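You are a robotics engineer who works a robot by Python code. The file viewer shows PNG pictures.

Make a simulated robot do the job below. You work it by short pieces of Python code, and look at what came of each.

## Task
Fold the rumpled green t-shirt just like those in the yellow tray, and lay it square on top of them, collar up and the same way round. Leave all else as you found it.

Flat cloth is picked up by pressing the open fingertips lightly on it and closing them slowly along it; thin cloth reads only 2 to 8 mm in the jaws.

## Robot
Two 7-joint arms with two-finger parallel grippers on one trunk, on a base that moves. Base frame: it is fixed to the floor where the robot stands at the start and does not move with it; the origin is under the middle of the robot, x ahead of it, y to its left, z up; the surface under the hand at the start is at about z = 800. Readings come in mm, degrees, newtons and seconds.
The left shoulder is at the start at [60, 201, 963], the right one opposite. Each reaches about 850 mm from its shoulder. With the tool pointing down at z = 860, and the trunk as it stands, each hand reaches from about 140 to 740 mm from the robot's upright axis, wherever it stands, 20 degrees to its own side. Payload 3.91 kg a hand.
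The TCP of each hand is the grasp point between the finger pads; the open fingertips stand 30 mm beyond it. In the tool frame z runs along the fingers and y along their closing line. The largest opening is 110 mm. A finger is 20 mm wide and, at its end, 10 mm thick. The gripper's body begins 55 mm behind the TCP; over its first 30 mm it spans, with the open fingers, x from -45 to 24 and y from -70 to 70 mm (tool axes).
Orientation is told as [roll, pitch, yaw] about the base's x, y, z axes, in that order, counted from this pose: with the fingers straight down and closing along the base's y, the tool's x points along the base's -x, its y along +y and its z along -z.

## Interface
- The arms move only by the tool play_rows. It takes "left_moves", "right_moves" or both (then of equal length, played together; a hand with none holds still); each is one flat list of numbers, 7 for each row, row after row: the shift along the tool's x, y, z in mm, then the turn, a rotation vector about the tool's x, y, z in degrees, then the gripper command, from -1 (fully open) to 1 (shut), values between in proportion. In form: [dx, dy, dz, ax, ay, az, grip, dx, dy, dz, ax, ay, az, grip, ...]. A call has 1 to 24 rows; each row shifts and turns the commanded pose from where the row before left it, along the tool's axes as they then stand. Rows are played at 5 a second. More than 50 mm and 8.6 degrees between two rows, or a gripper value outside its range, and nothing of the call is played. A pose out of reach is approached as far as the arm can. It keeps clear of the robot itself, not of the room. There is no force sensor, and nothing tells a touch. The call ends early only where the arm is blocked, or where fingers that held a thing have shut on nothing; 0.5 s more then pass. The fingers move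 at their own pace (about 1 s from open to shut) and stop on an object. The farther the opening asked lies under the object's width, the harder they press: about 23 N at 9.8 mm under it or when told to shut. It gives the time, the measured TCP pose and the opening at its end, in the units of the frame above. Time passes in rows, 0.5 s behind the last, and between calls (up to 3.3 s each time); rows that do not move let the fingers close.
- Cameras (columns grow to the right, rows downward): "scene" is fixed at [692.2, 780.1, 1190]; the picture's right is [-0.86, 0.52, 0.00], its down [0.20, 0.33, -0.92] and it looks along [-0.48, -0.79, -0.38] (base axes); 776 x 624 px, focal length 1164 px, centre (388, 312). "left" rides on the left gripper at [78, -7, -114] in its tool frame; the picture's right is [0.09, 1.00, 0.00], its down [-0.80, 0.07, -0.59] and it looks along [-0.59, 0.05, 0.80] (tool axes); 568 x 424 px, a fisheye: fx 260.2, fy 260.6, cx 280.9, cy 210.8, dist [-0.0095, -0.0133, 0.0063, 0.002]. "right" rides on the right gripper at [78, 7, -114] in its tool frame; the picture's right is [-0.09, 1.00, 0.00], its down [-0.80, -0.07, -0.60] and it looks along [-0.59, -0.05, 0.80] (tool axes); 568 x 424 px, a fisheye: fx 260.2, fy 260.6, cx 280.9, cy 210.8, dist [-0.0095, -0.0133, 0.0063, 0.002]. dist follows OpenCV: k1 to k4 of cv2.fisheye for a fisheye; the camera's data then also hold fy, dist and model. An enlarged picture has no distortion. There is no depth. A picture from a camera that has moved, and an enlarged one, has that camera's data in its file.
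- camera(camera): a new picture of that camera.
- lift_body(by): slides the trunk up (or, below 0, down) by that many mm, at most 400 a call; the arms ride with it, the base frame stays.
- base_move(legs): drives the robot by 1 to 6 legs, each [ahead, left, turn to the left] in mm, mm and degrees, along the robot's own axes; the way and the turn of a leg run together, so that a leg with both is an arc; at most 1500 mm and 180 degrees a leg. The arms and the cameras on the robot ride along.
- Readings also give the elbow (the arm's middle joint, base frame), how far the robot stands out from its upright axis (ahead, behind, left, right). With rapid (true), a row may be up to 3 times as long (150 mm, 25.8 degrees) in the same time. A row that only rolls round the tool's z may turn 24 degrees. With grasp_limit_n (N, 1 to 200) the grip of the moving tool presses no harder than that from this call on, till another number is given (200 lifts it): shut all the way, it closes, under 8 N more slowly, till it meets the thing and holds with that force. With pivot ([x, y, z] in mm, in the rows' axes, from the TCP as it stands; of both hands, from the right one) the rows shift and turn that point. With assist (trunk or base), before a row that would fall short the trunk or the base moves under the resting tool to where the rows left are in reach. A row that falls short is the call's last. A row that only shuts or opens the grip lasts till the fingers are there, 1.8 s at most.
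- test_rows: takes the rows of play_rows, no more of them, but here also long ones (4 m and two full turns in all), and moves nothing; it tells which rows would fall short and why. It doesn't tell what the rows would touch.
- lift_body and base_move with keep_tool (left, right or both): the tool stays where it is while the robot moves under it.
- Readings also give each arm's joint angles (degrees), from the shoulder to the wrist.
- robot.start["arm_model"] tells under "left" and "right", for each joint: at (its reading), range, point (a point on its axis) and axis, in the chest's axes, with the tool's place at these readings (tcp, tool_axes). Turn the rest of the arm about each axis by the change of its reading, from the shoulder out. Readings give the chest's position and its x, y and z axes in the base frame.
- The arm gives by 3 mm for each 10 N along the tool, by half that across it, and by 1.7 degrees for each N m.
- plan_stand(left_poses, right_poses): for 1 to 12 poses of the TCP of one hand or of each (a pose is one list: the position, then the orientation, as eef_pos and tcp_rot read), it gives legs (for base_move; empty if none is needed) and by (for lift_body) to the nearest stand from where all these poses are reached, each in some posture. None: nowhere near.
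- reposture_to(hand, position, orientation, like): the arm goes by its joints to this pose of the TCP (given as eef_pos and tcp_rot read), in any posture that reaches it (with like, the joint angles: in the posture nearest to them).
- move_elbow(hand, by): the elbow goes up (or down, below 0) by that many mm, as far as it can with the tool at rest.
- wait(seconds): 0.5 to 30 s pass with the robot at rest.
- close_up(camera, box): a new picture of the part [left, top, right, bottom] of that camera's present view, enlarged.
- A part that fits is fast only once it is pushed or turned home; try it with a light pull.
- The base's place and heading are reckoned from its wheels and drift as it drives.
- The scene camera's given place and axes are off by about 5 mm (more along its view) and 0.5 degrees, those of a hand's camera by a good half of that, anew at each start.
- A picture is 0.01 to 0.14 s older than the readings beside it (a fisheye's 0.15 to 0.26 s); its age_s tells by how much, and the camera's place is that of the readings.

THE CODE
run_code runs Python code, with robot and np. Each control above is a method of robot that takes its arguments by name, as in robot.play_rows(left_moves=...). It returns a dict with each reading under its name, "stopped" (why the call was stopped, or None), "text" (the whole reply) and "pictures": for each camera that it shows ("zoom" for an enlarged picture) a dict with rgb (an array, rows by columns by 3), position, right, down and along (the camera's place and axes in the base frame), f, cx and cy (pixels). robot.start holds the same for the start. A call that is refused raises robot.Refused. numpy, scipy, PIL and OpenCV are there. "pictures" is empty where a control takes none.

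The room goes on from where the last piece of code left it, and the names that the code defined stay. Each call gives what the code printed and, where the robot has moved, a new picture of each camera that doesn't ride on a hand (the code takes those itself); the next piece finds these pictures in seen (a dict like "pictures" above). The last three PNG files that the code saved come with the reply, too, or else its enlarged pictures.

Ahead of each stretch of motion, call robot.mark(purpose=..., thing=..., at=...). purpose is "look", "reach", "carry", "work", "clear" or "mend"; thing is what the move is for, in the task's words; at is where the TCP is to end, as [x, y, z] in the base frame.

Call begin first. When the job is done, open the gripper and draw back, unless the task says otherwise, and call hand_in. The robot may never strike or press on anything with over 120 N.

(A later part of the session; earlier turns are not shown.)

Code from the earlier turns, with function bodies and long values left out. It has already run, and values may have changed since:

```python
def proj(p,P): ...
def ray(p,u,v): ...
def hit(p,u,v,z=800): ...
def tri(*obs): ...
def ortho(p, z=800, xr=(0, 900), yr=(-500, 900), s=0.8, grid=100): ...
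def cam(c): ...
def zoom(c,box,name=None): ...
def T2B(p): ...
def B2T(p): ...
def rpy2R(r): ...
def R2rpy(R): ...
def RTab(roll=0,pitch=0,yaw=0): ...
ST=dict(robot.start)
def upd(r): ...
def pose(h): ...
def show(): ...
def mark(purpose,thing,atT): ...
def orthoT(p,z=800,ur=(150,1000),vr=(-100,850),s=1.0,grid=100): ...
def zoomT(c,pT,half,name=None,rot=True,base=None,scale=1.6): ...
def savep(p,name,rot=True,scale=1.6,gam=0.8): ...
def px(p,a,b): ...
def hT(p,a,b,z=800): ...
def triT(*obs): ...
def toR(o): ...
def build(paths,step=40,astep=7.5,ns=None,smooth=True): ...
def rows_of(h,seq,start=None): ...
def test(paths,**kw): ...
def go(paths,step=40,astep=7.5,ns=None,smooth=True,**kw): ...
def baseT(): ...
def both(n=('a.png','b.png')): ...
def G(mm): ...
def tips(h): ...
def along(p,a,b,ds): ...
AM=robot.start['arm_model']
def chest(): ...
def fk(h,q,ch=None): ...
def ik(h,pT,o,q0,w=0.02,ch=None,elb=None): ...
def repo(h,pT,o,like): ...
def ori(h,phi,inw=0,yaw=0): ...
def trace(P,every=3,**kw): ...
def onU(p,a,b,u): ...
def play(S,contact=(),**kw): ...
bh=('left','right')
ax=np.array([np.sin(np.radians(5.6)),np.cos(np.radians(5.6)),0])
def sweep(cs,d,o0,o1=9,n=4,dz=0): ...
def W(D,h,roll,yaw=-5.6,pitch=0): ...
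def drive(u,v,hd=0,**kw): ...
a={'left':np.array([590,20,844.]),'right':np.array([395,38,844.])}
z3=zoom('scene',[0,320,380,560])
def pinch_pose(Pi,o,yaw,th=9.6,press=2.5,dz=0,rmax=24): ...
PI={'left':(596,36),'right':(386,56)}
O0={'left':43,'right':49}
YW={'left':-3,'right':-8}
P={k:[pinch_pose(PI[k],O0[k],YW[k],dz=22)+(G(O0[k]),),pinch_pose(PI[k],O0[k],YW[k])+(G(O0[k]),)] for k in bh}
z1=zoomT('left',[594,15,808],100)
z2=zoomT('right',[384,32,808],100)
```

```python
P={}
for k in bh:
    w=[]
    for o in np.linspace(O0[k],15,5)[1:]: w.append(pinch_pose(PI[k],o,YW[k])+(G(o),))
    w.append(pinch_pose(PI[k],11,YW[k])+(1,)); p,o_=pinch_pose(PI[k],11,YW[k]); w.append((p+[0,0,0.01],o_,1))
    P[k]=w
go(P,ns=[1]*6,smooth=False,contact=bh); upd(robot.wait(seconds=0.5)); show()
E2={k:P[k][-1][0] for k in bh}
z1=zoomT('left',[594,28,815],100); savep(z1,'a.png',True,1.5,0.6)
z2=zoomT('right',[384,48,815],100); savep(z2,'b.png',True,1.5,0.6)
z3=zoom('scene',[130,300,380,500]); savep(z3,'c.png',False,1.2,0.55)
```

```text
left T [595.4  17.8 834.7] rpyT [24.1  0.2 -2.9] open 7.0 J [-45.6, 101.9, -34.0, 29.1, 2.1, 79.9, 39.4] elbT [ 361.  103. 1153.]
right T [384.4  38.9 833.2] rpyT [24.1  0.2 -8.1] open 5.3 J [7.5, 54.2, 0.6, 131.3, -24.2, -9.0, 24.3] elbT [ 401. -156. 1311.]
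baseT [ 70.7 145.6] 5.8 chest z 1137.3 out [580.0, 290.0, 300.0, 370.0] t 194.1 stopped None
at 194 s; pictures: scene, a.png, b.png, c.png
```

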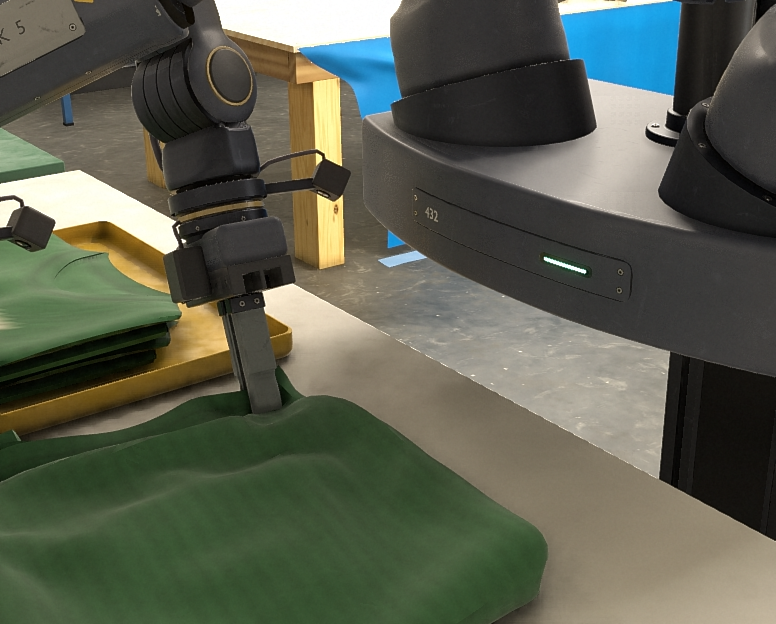

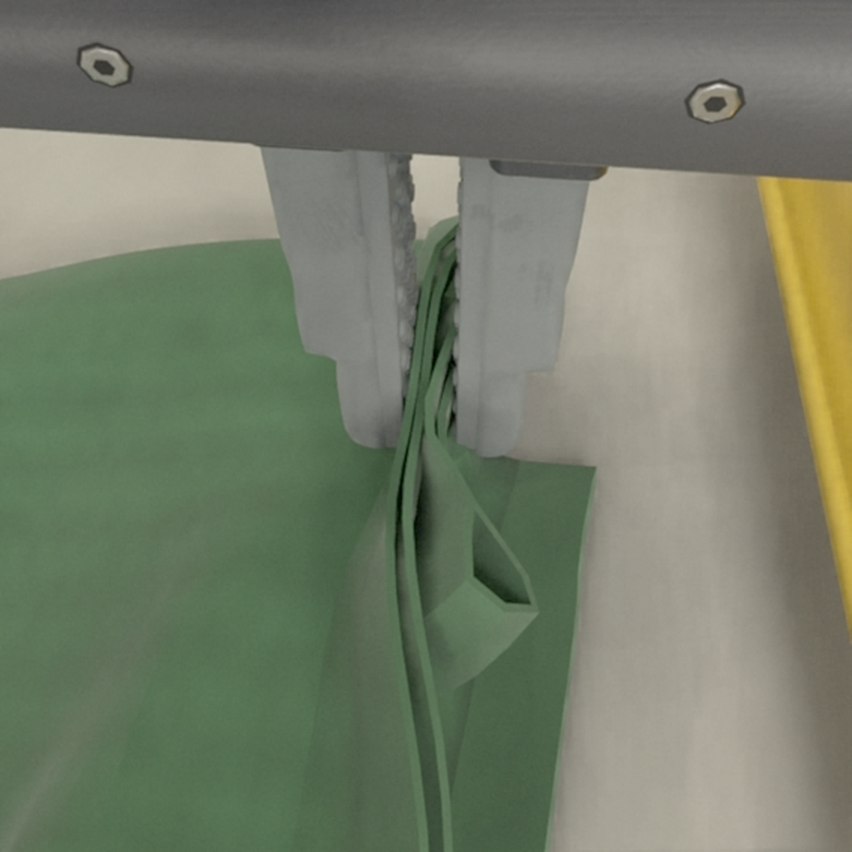

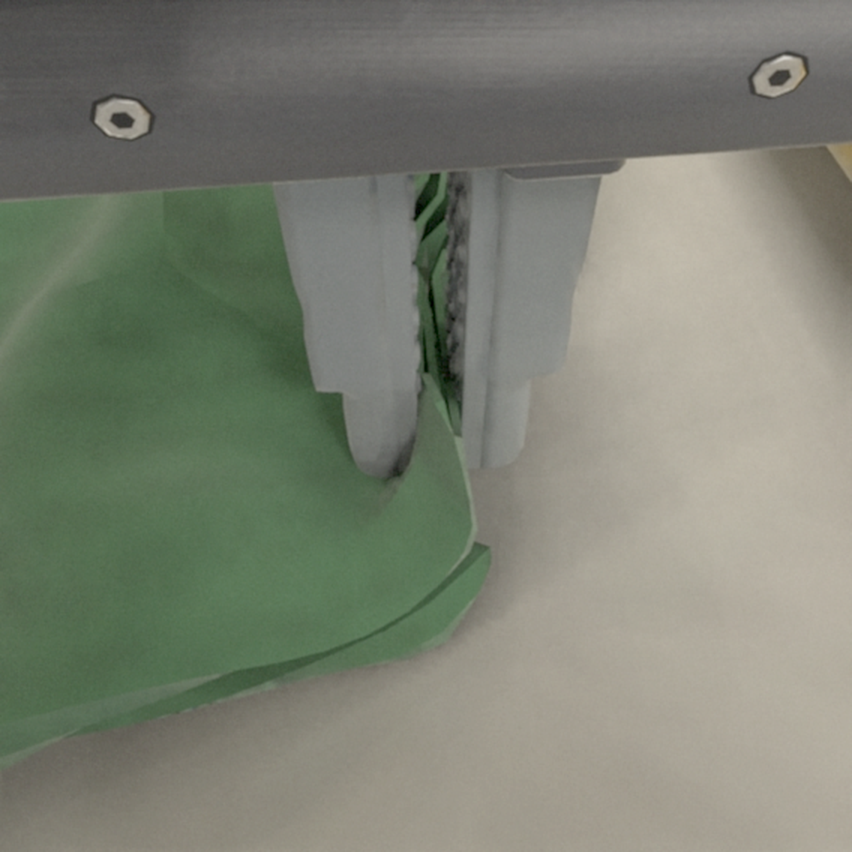

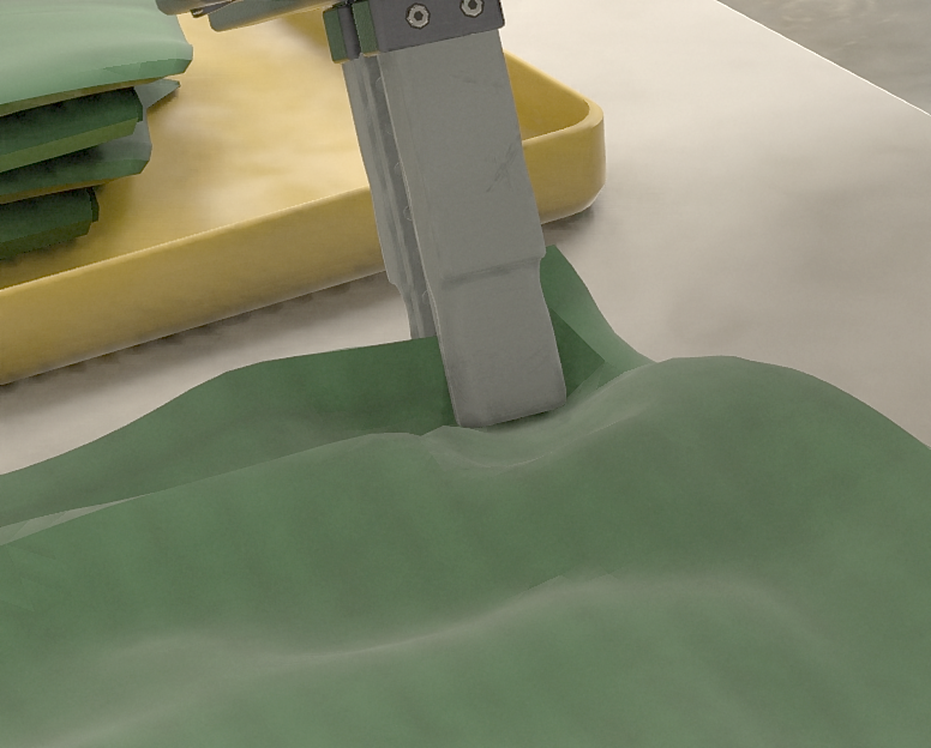

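```python
mark('carry','folded green t-shirt',[390,60,890])
d=18*ax+[0,0,55]
go({k:[(E2[k]+d,[18,0,YW[k]])] for k in bh},step=20,contact=bh); show()
z1=zoomT('left',E2['left']+d-[20,0,45],120); savep(z1,'a.png',True,1.5,0.6)
z2=zoomT('right',E2['right']+d-[0,0,45],120); savep(z2,'b.png',True,1.5,0.6)
```

```text
left T [596.3  37.1 887.4] rpyT [18.1  0.2 -2.9] open 6.1 J [-48.6, 89.0, -33.8, 46.6, 5.1, 71.4, 34.0] elbT [ 354.  113. 1230.]
right T [385.7  57.3 886.8] rpyT [18.1  0.1 -8.1] open 4.9 J [-9.4, 44.0, -3.4, 133.8, -15.4, 0.1, 29.9] elbT [ 360. -101. 1379.]
baseT [ 70.7 145.6] 5.8 chest z 1137.2 out [580.0, 290.0, 300.0, 310.0] t 195.2 stopped None
at 195 s; pictures: scene, a.png, b.png
```

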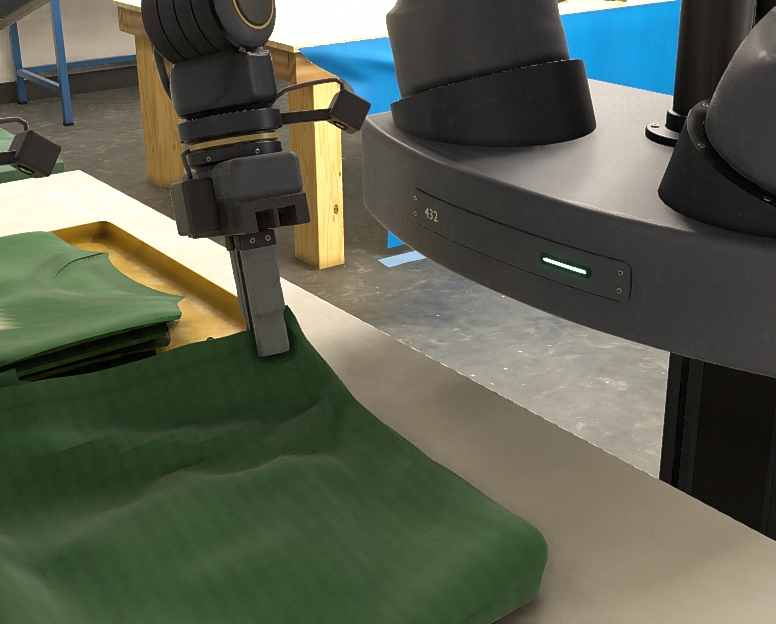

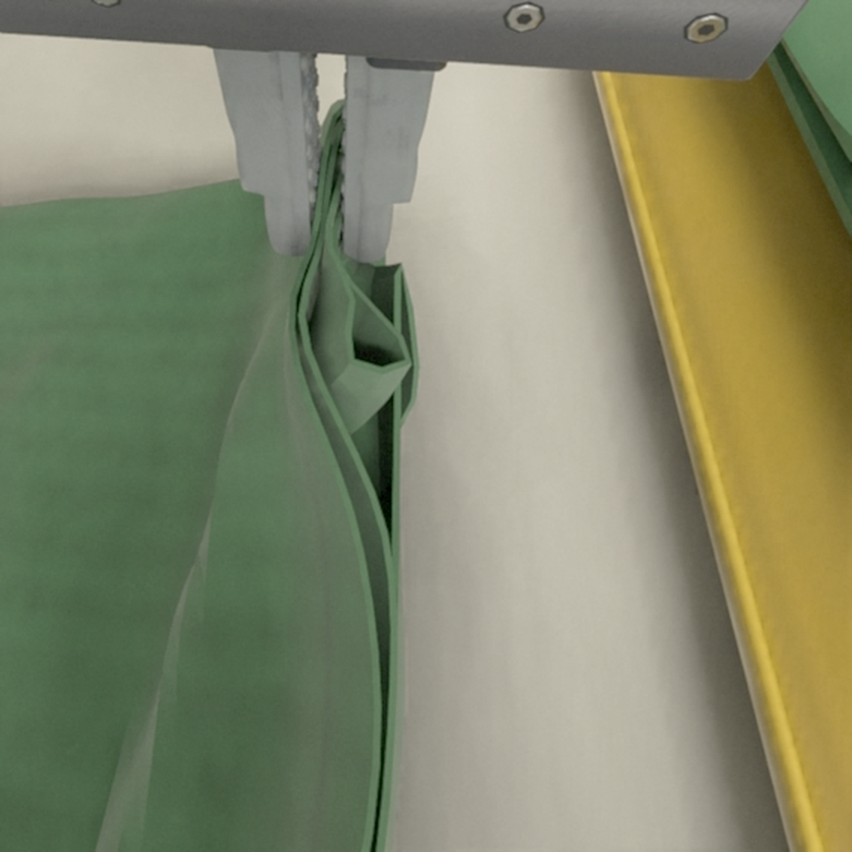

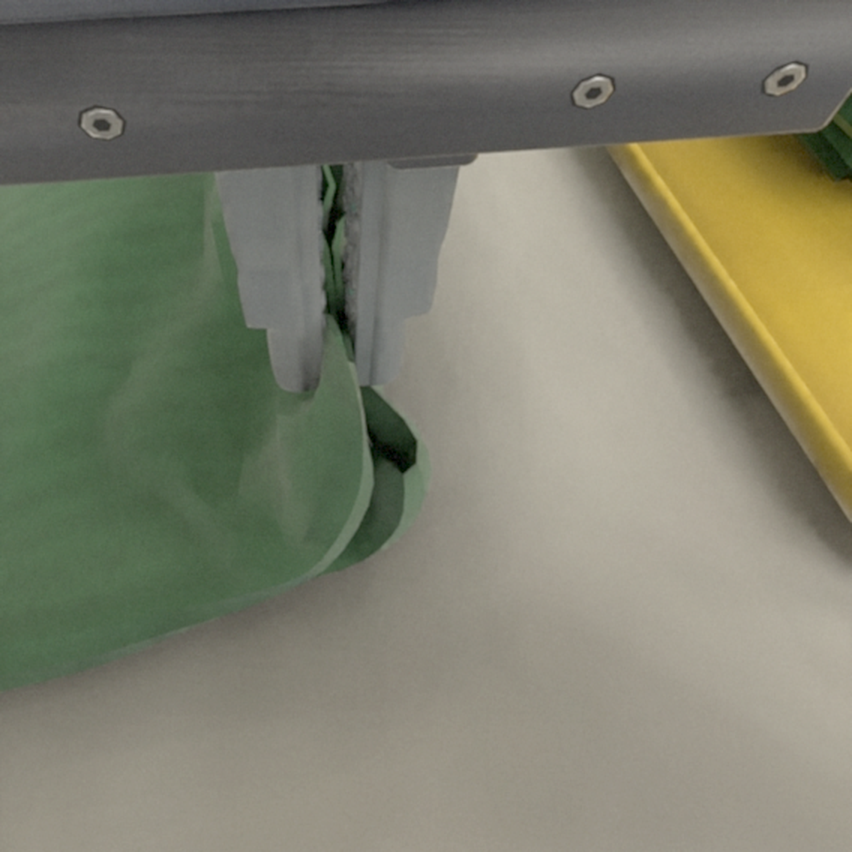

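```python
for z in(808,825,840,850): print(z,hT(z2,415,470,z),hT(z2,372,388,z),hT(z1,402,265,z))
z2b=zoomT('right',E2['right']+d-[10,0,35],45); savep(z2b,'b.png',True,1.5,0.5)
z1b=zoomT('left',E2['left']+d-[10,0,25],45); savep(z1b,'a.png',True,1.5,0.5)
z3=zoom('scene',[130,270,380,470]); savep(z3,'c.png',False,1.2,0.5)
```

```text
808 [372.5  63.5 808. ] [399.5  68.6 808. ] [610.8  40.5 808. ]
825 [366.3  61.3 825. ] [390.9  65.9 825. ] [602.1  36.7 825. ]
840 [360.9  59.4 840. ] [383.3  63.6 840. ] [594.5  33.3 840. ]
850 [357.3  58.2 850. ] [378.3  62.1 850. ] [589.4  31.  850. ]
at 195 s; pictures: b.png, a.png, c.png
```

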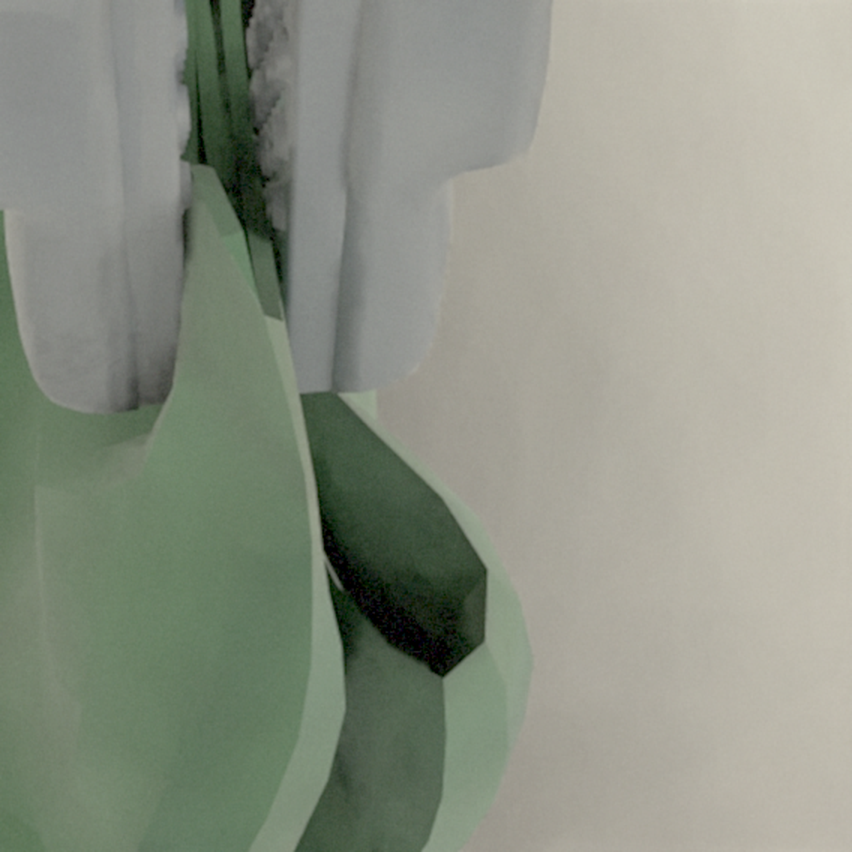

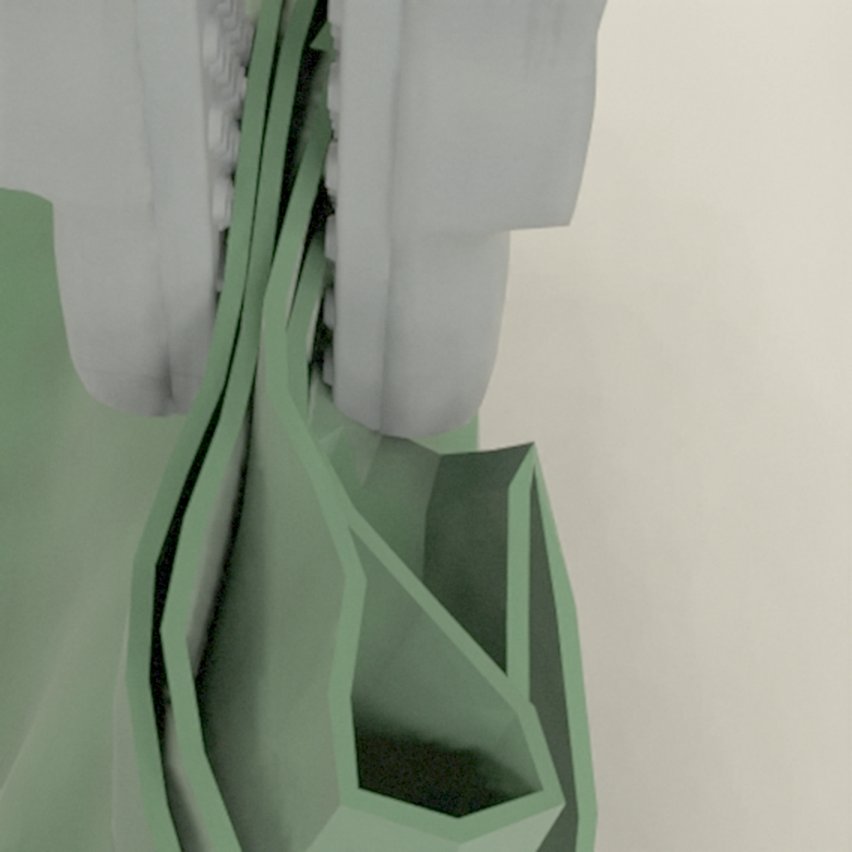

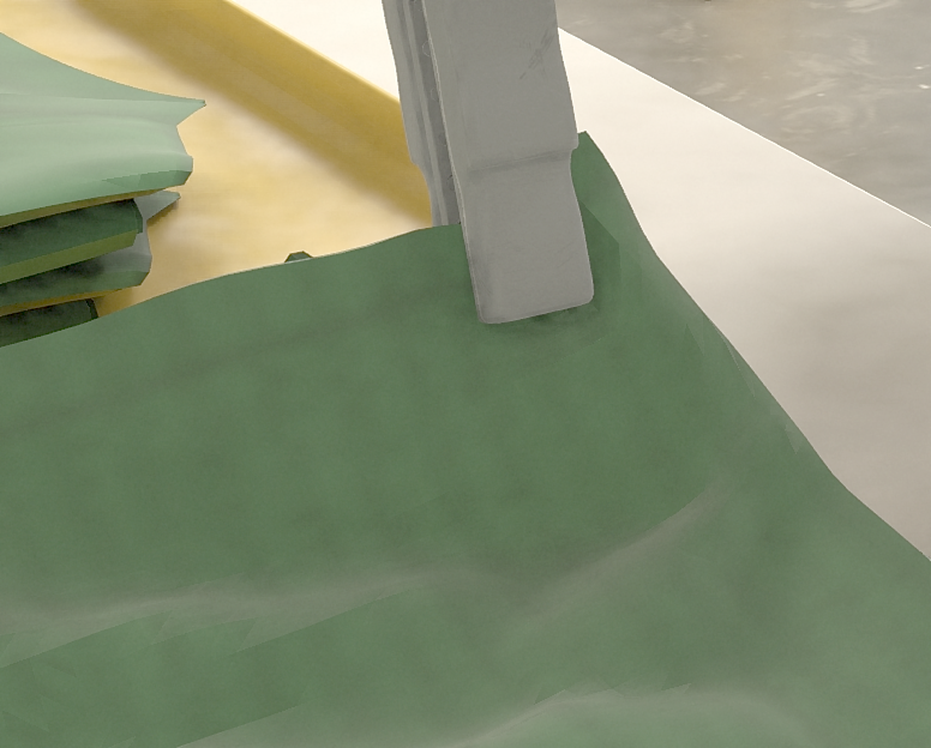

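```python
import inspect
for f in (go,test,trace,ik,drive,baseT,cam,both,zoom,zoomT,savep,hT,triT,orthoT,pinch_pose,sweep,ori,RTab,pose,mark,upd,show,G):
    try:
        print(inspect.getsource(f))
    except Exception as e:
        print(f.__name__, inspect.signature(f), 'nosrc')
show()
```

```text
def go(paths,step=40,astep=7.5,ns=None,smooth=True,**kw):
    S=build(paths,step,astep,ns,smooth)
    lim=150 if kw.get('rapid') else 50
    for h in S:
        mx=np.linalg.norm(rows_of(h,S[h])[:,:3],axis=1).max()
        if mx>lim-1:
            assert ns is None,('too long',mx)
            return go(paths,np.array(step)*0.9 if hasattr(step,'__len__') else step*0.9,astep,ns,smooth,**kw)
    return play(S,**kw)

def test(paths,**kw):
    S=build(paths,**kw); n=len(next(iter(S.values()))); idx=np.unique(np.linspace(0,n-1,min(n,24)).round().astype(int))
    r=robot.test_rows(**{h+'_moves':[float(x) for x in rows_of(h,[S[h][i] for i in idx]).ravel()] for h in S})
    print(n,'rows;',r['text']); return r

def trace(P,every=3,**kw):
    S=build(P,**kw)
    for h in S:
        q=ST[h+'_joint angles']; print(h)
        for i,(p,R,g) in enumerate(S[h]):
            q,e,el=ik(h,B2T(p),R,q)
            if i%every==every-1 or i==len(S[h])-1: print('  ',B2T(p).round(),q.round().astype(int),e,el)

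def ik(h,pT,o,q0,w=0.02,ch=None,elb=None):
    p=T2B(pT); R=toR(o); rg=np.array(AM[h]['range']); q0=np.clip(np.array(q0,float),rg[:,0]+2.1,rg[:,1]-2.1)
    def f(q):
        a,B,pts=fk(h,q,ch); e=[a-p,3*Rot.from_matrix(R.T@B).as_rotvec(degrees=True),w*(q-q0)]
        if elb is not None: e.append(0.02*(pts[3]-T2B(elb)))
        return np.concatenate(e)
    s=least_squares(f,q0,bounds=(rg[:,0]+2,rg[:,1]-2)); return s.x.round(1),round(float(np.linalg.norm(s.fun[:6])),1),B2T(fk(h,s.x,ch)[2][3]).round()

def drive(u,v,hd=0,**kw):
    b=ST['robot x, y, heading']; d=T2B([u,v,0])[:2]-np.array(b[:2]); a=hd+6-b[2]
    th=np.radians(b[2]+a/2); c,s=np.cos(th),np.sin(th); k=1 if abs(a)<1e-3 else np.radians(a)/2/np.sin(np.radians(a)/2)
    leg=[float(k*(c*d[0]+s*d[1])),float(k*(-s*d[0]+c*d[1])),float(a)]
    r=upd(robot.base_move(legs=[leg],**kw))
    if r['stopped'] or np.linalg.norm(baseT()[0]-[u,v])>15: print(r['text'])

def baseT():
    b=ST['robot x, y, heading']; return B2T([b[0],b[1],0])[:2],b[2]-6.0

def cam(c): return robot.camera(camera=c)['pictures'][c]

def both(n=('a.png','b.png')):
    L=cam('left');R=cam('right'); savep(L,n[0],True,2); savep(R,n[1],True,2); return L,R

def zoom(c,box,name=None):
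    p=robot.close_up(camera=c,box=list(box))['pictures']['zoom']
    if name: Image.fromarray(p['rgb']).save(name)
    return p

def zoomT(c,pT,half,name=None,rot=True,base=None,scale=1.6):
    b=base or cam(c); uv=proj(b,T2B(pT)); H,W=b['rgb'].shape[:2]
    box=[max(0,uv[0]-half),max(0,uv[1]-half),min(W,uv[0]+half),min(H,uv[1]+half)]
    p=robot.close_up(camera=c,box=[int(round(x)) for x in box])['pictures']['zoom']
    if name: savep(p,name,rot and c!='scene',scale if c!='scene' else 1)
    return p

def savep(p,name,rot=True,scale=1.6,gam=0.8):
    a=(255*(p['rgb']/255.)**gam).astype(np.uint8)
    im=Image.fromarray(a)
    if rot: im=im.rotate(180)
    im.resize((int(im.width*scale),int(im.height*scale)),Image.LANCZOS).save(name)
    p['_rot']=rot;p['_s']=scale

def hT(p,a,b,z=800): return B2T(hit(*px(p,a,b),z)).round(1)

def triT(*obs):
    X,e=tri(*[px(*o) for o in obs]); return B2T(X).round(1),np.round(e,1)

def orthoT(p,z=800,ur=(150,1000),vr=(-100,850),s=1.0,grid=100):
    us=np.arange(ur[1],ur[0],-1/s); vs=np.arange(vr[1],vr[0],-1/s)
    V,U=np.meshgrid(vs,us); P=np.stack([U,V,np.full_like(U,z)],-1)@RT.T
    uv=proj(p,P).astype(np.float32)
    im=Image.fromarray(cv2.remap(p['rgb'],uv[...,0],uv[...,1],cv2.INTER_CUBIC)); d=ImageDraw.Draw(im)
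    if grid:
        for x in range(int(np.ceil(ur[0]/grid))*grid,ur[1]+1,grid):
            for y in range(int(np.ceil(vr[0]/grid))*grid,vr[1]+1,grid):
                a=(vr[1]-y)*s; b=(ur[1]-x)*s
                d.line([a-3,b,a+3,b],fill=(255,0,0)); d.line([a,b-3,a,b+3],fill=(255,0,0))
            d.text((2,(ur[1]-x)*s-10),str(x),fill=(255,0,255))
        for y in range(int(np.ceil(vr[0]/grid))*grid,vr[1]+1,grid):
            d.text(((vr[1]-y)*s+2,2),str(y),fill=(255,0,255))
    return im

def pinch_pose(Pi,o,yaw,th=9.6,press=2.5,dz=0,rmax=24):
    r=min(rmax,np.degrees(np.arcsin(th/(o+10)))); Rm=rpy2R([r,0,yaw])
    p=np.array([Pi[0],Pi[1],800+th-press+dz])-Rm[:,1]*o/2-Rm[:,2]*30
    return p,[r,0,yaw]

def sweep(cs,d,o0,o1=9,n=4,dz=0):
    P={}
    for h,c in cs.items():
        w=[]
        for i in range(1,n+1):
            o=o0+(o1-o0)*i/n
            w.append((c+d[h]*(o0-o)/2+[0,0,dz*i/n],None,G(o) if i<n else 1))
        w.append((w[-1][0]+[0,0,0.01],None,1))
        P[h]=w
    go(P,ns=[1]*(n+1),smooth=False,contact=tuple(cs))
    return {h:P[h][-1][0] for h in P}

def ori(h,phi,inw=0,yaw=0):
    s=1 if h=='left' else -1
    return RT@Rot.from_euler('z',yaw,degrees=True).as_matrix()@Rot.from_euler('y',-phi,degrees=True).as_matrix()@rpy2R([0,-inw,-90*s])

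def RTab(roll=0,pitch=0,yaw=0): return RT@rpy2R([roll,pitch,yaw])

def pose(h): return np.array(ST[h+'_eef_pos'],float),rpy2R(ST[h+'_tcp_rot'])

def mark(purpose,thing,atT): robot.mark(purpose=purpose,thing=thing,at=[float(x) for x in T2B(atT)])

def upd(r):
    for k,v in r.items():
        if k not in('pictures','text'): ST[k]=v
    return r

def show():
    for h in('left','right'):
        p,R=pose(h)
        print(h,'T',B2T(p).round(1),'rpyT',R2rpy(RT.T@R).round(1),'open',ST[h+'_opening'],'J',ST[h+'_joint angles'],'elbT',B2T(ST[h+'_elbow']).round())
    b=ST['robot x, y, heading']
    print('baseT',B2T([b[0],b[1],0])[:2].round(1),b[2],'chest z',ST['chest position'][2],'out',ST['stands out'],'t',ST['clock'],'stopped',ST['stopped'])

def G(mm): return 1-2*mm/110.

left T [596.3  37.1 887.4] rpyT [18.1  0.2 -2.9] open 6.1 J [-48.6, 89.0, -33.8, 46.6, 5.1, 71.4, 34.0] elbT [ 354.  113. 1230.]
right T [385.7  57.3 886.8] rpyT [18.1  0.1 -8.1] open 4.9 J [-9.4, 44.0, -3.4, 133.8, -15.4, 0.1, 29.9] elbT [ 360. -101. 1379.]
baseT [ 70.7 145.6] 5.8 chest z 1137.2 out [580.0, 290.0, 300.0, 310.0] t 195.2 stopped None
at 195 s; pictures: none, as the robot has not moved
```

```python
L,R_=both()
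Sc=cam('scene'); savep(Sc,'c.png',False,1.5)
```

```text
at 195 s; pictures: a.png, b.png, c.png
```

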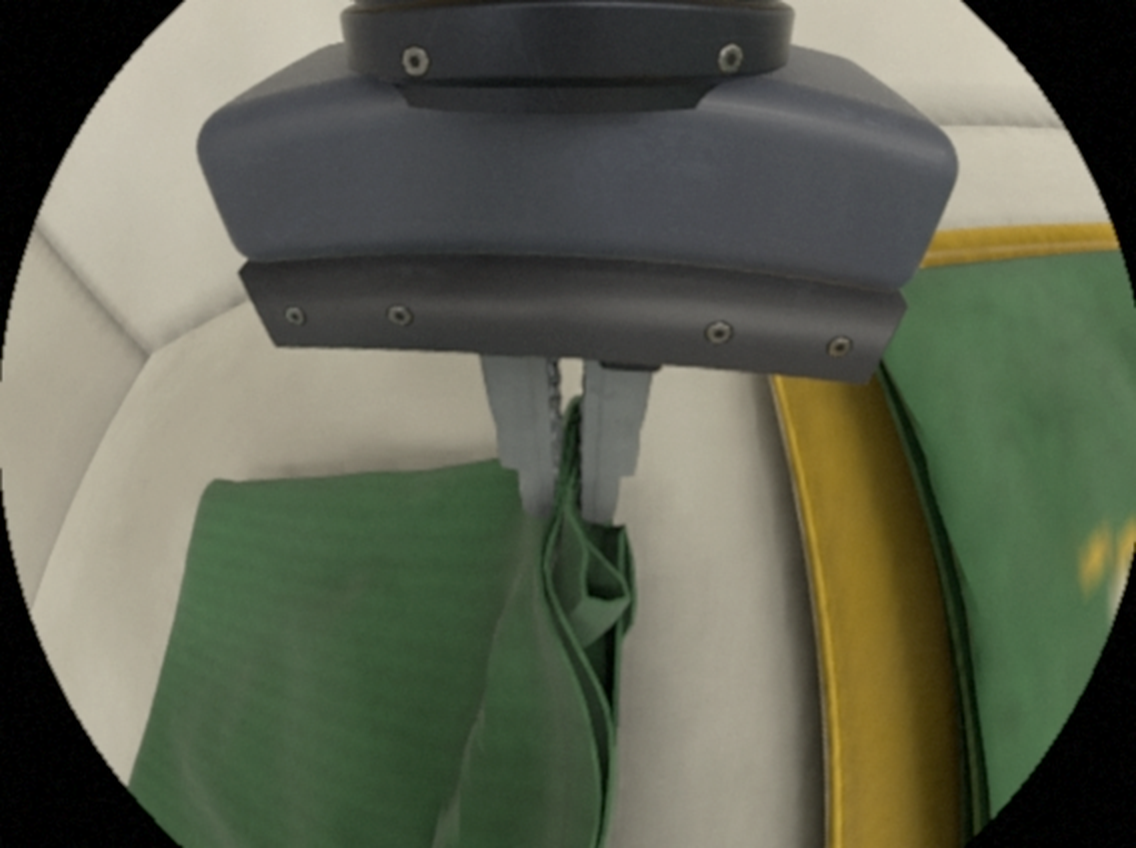

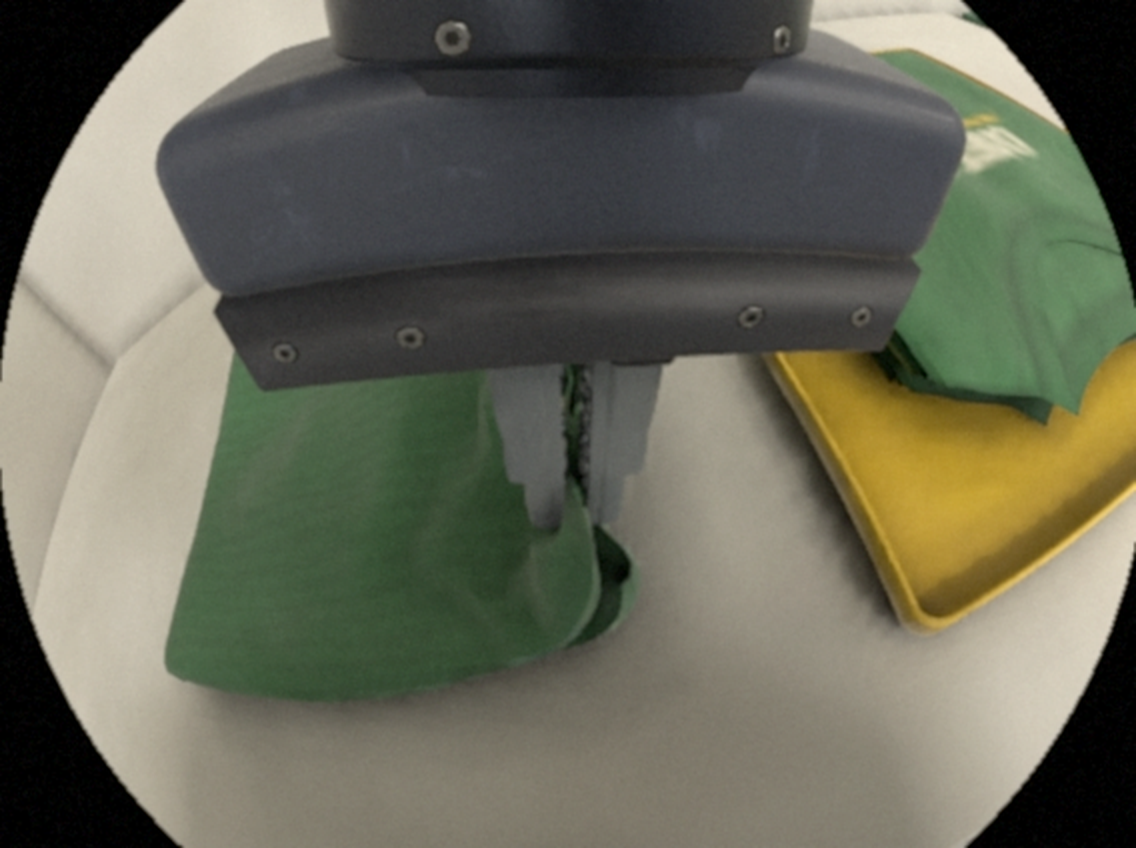

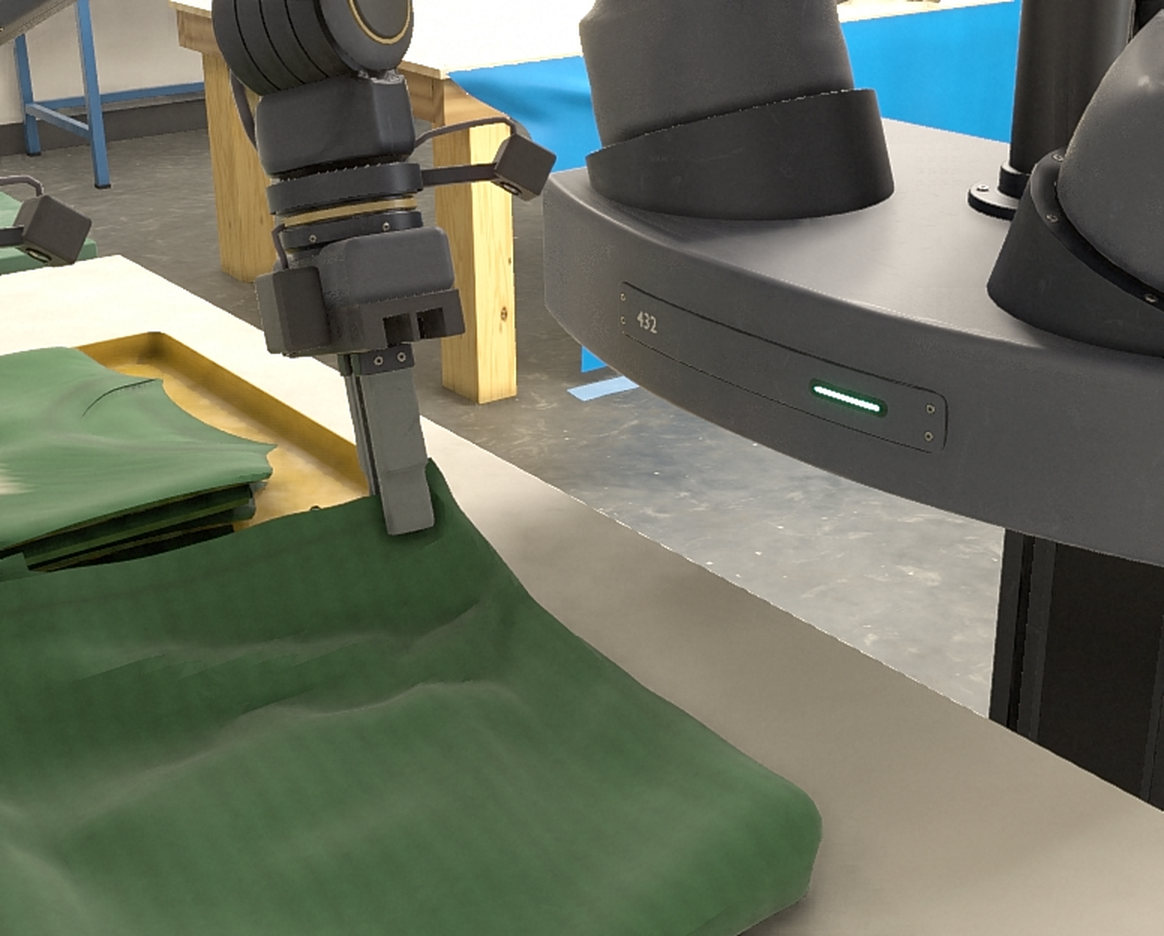

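```python
pl=B2T(pose('left')[0]); pr=B2T(pose('right')[0]); C0=(pl+pr)/2; SP=np.linalg.norm(pl-pr); a0=np.degrees(np.arctan2(*(pl-pr)[[1,0]]))
print(C0,SP,a0, 'ranges',AM['left']['range'],AM['right']['range'])
print([ (h,B2T(fk(h,ST[h+'_joint angles'])[2][1]).round()) for h in bh])
def pair(c,ang,roll,sp=None,dy=2.5,g=None):
    sp=sp or SP; d=np.array([np.cos(np.radians(ang)),np.sin(np.radians(ang)),0])*sp/2
    return {'left':(np.array(c,float)+d,[roll,0,ang+dy],g),'right':(np.array(c,float)-d,[roll,0,ang-dy],g)}
def pairs(lst):
    P={h:[] for h in bh}
    for x in lst:
        q=pair(*x)
        for h in bh: P[h].append(q[h])
    return P
P=pairs([([497,110,970],a0,12),([503,175,1060],a0,5),([505,210,1150],a0,0),([510,205,1205],10,0),([530,185,1215],35,-5),([555,165,1215],62,-12),([580,146,1215],90,-20)])
trace(P,every=2)
r=test(P)
```

```text
[491.02180574  47.18271708 887.1       ] 211.60938069943884 -5.485543215929932 ranges [[-129.0, 129.0], [-84.0, 118.0], [-147.0, 147.0], [2.0, 152.0], [-164.0, 164.0], [-115.0, 115.0], [-172.0, 172.0]] [[-129.0, 129.0], [-84.0, 118.0], [-147.0, 147.0], [2.0, 152.0], [-164.0, 164.0], [-115.0, 115.0], [-172.0, 172.0]]
[('left', array([ 132.,  348., 1138.])), ('right', array([ 130.,  -55., 1137.]))]
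left
   [600.  79. 942.] [-48  77 -34  59   5  67  28] 0.0 [ 350.  142. 1293.]
   [605. 123. 999.] [-47  66 -34  67   5  66  22] 0.0 [ 343.  184. 1345.]
   [ 608.  165. 1060.] [-44  56 -35  70   5  69  16] 0.0 [ 331.  230. 1384.]
   [ 610.  190. 1123.] [-43  49 -35  68   5  76  12] 0.0 [ 317.  261. 1407.]
   [ 612.  209. 1173.] [-42  45 -36  63   6  83  15] 0.0 [ 309.  277. 1416.]
   [ 614.  223. 1205.] [-42  44 -39  58   7  88  23] 0.0 [ 308.  281. 1418.]
   [ 616.  236. 1212.] [-42  43 -42  59   9  87  33] 0.0 [ 302.  287. 1423.]
   [ 617.  246. 1215.] [-43  41 -44  62  11  85  43] 0.0 [ 295.  291. 1428.]
   [ 613.  254. 1215.] [-46  39 -48  67  13  79  54] 0.0 [ 278.  294. 1438.]
   [ 605.  258. 1215.] [-52  36 -53  74  13  73  67] 0.0 [ 256.  294. 1447.]
   [ 593.  256. 1215.] [-60  35 -60  80  12  66  81] 0.0 [ 229.  284. 1455.]
   [ 580.  252. 1215.] [-69  36 -68  86  11  61  96] 0.0 [ 202.  266. 1458.]
right
   [390.  99. 942.] [-28  37  -7 130 -11  14  40] 0.0 [ 310.  -61. 1423.]
   [394. 143. 999.] [-41  32  -8 123 -10  30  51] 0.0 [ 267.  -41. 1446.]
   [ 398.  185. 1060.] [-50  31  -8 111 -10  48  58] 0.0 [ 244.  -28. 1454.]
   [ 399.  214. 1123.] [-55  31  -7  99 -10  64  62] 0.0 [ 231.  -21. 1458.]
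   [ 401.  214. 1173.] [-56  29  -6  92 -10  75  57] 0.0 [ 224.  -29. 1461.]
   [ 406.  187. 1205.] [-53  25  -4  91 -12  80  44] 0.0 [ 216.  -55. 1464.]
   [ 420.  156. 1212.] [-50  23  -4  91 -15  82  30] 0.0 [ 215.  -70. 1464.]
   [ 443.  124. 1215.] [-45  21  -3  91 -19  83  14] 0.0 [ 217.  -81. 1463.]
   [ 472.   96. 1215.] [-41  20  -3  91 -23  81  -3] 0.0 [ 219.  -91. 1461.]
   [ 505.   72. 1215.] [-37  20  -3  89 -27  78 -19] 0.0 [ 225.  -97. 1459.]
   [ 542.   55. 1215.] [-32  21  -2  88 -30  72 -36] 0.0 [ 232. -104. 1456.]
   [ 580.   40. 1215.] [-26  22   0  86 -30  65 -54] 0.0 [ 242. -111. 1451.]
24 rows; every row is in reach
at 195 s; pictures: scene
```

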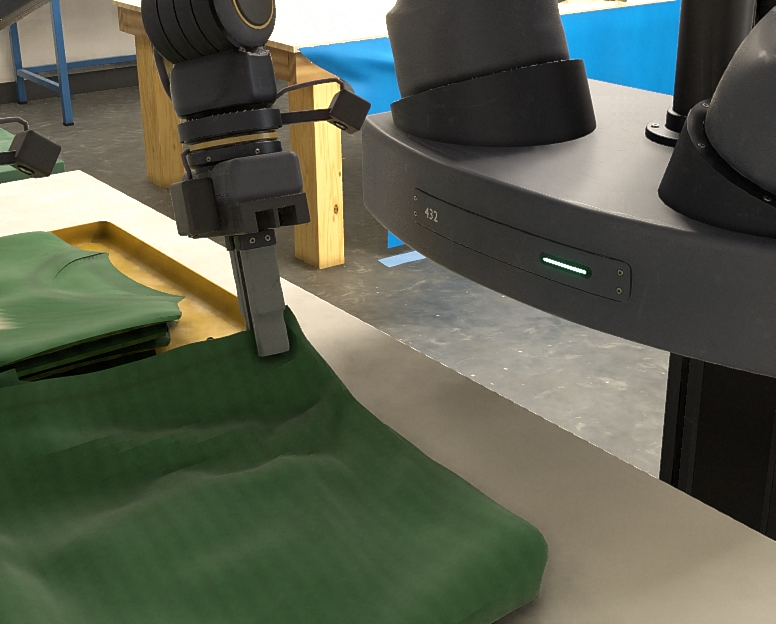

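```python
mark('carry','folded green t-shirt',[503,175,1060])
P=pairs([([497,110,970],a0,12),([503,175,1060],a0,5)])
ok=go(P,step=28,contact=bh); show()
L,R_=both()
```

```text
left T [ 608.4  164.8 1059.3] rpyT [ 5.2  0.1 -2.8] open 6.1 J [-44.1, 55.5, -33.8, 70.2, 4.0, 68.9, 16.6] elbT [ 330.  233. 1384.]
right T [ 398.9  186.6 1059. ] rpyT [ 5.1  0.  -8.2] open 4.9 J [-50.1, 31.3, -8.0, 111.2, -10.0, 47.8, 58.1] elbT [ 242.  -26. 1455.]
baseT [ 70.7 145.5] 5.8 chest z 1137.0 out [590.0, 290.0, 300.0, 300.0] t 198.2 stopped None
at 199 s; pictures: scene, a.png, b.png
```

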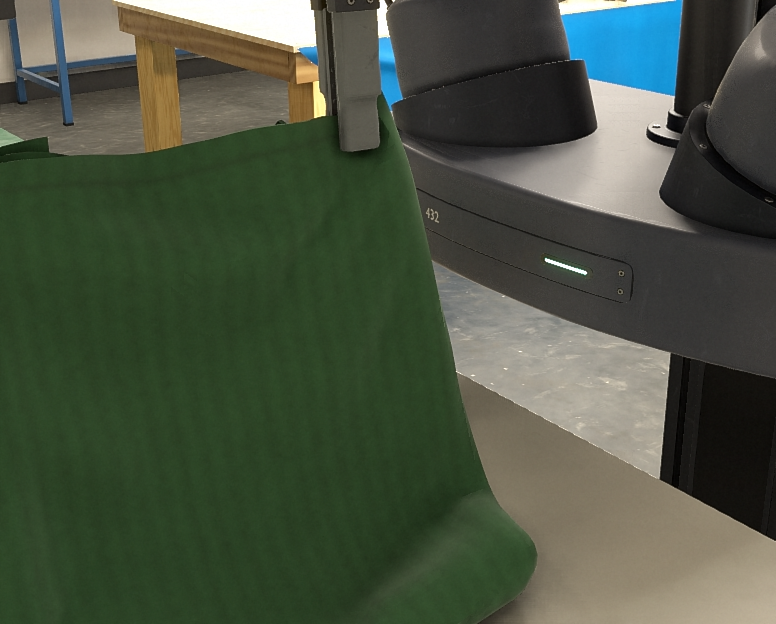

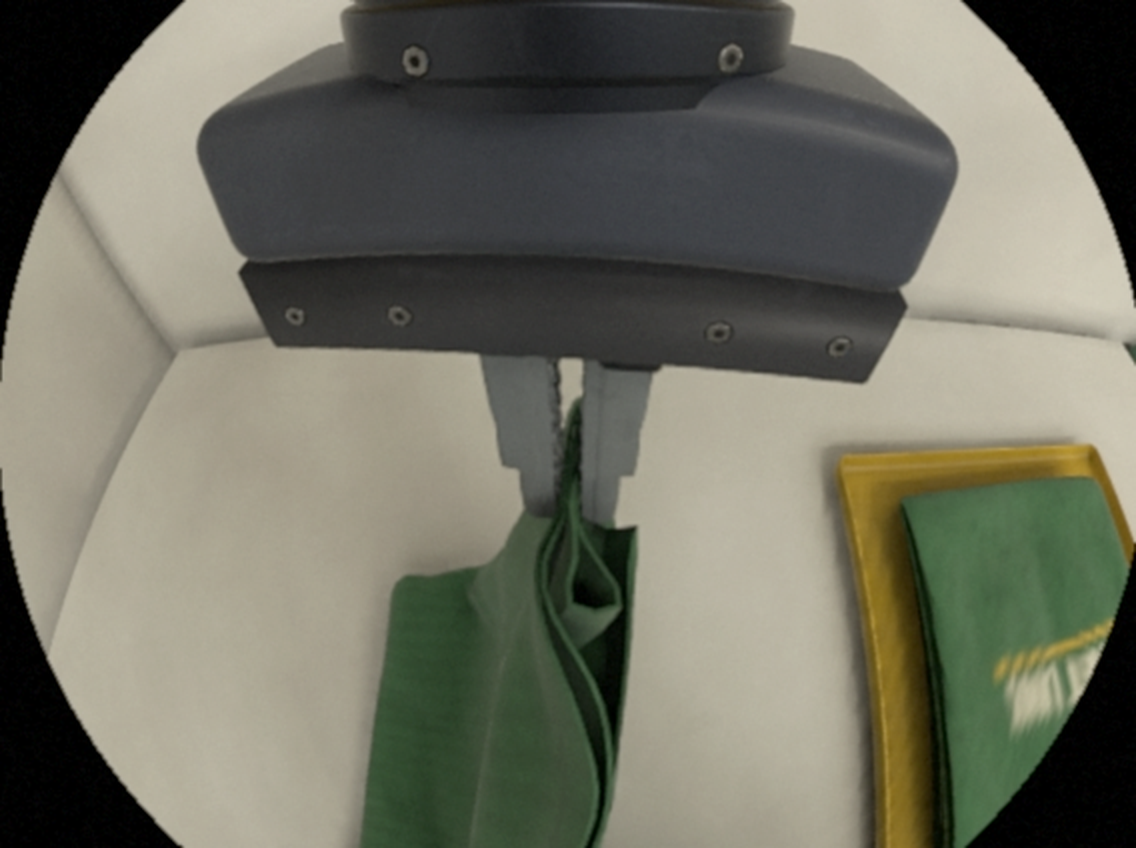

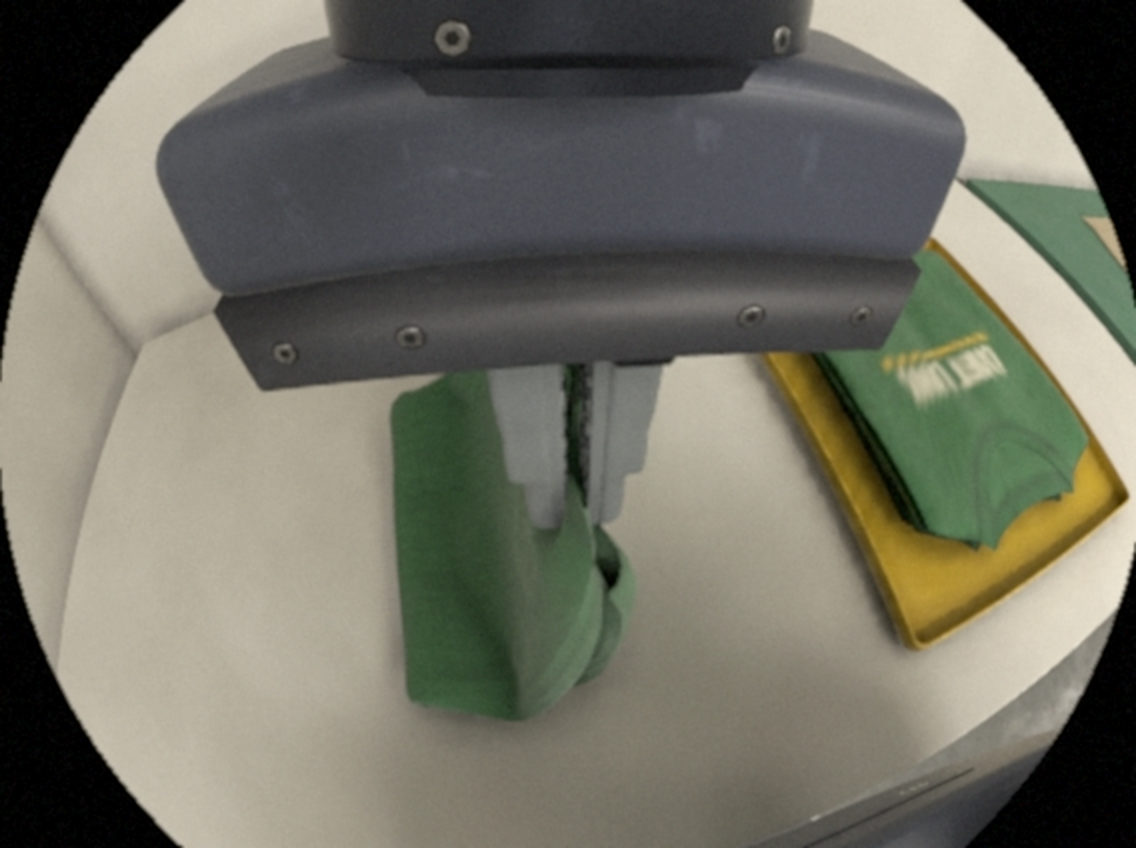

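```python
zl=zoom('left',[220,80,340,210]); savep(zl,'a.png',True,1.6)
zr=zoom('right',[220,70,340,200]); savep(zr,'b.png',True,1.6)
zs=zoom('scene',[0,60,420,260]); savep(zs,'c.png',False,1.5,0.6)
```

```text
at 199 s; pictures: a.png, b.png, c.png
```

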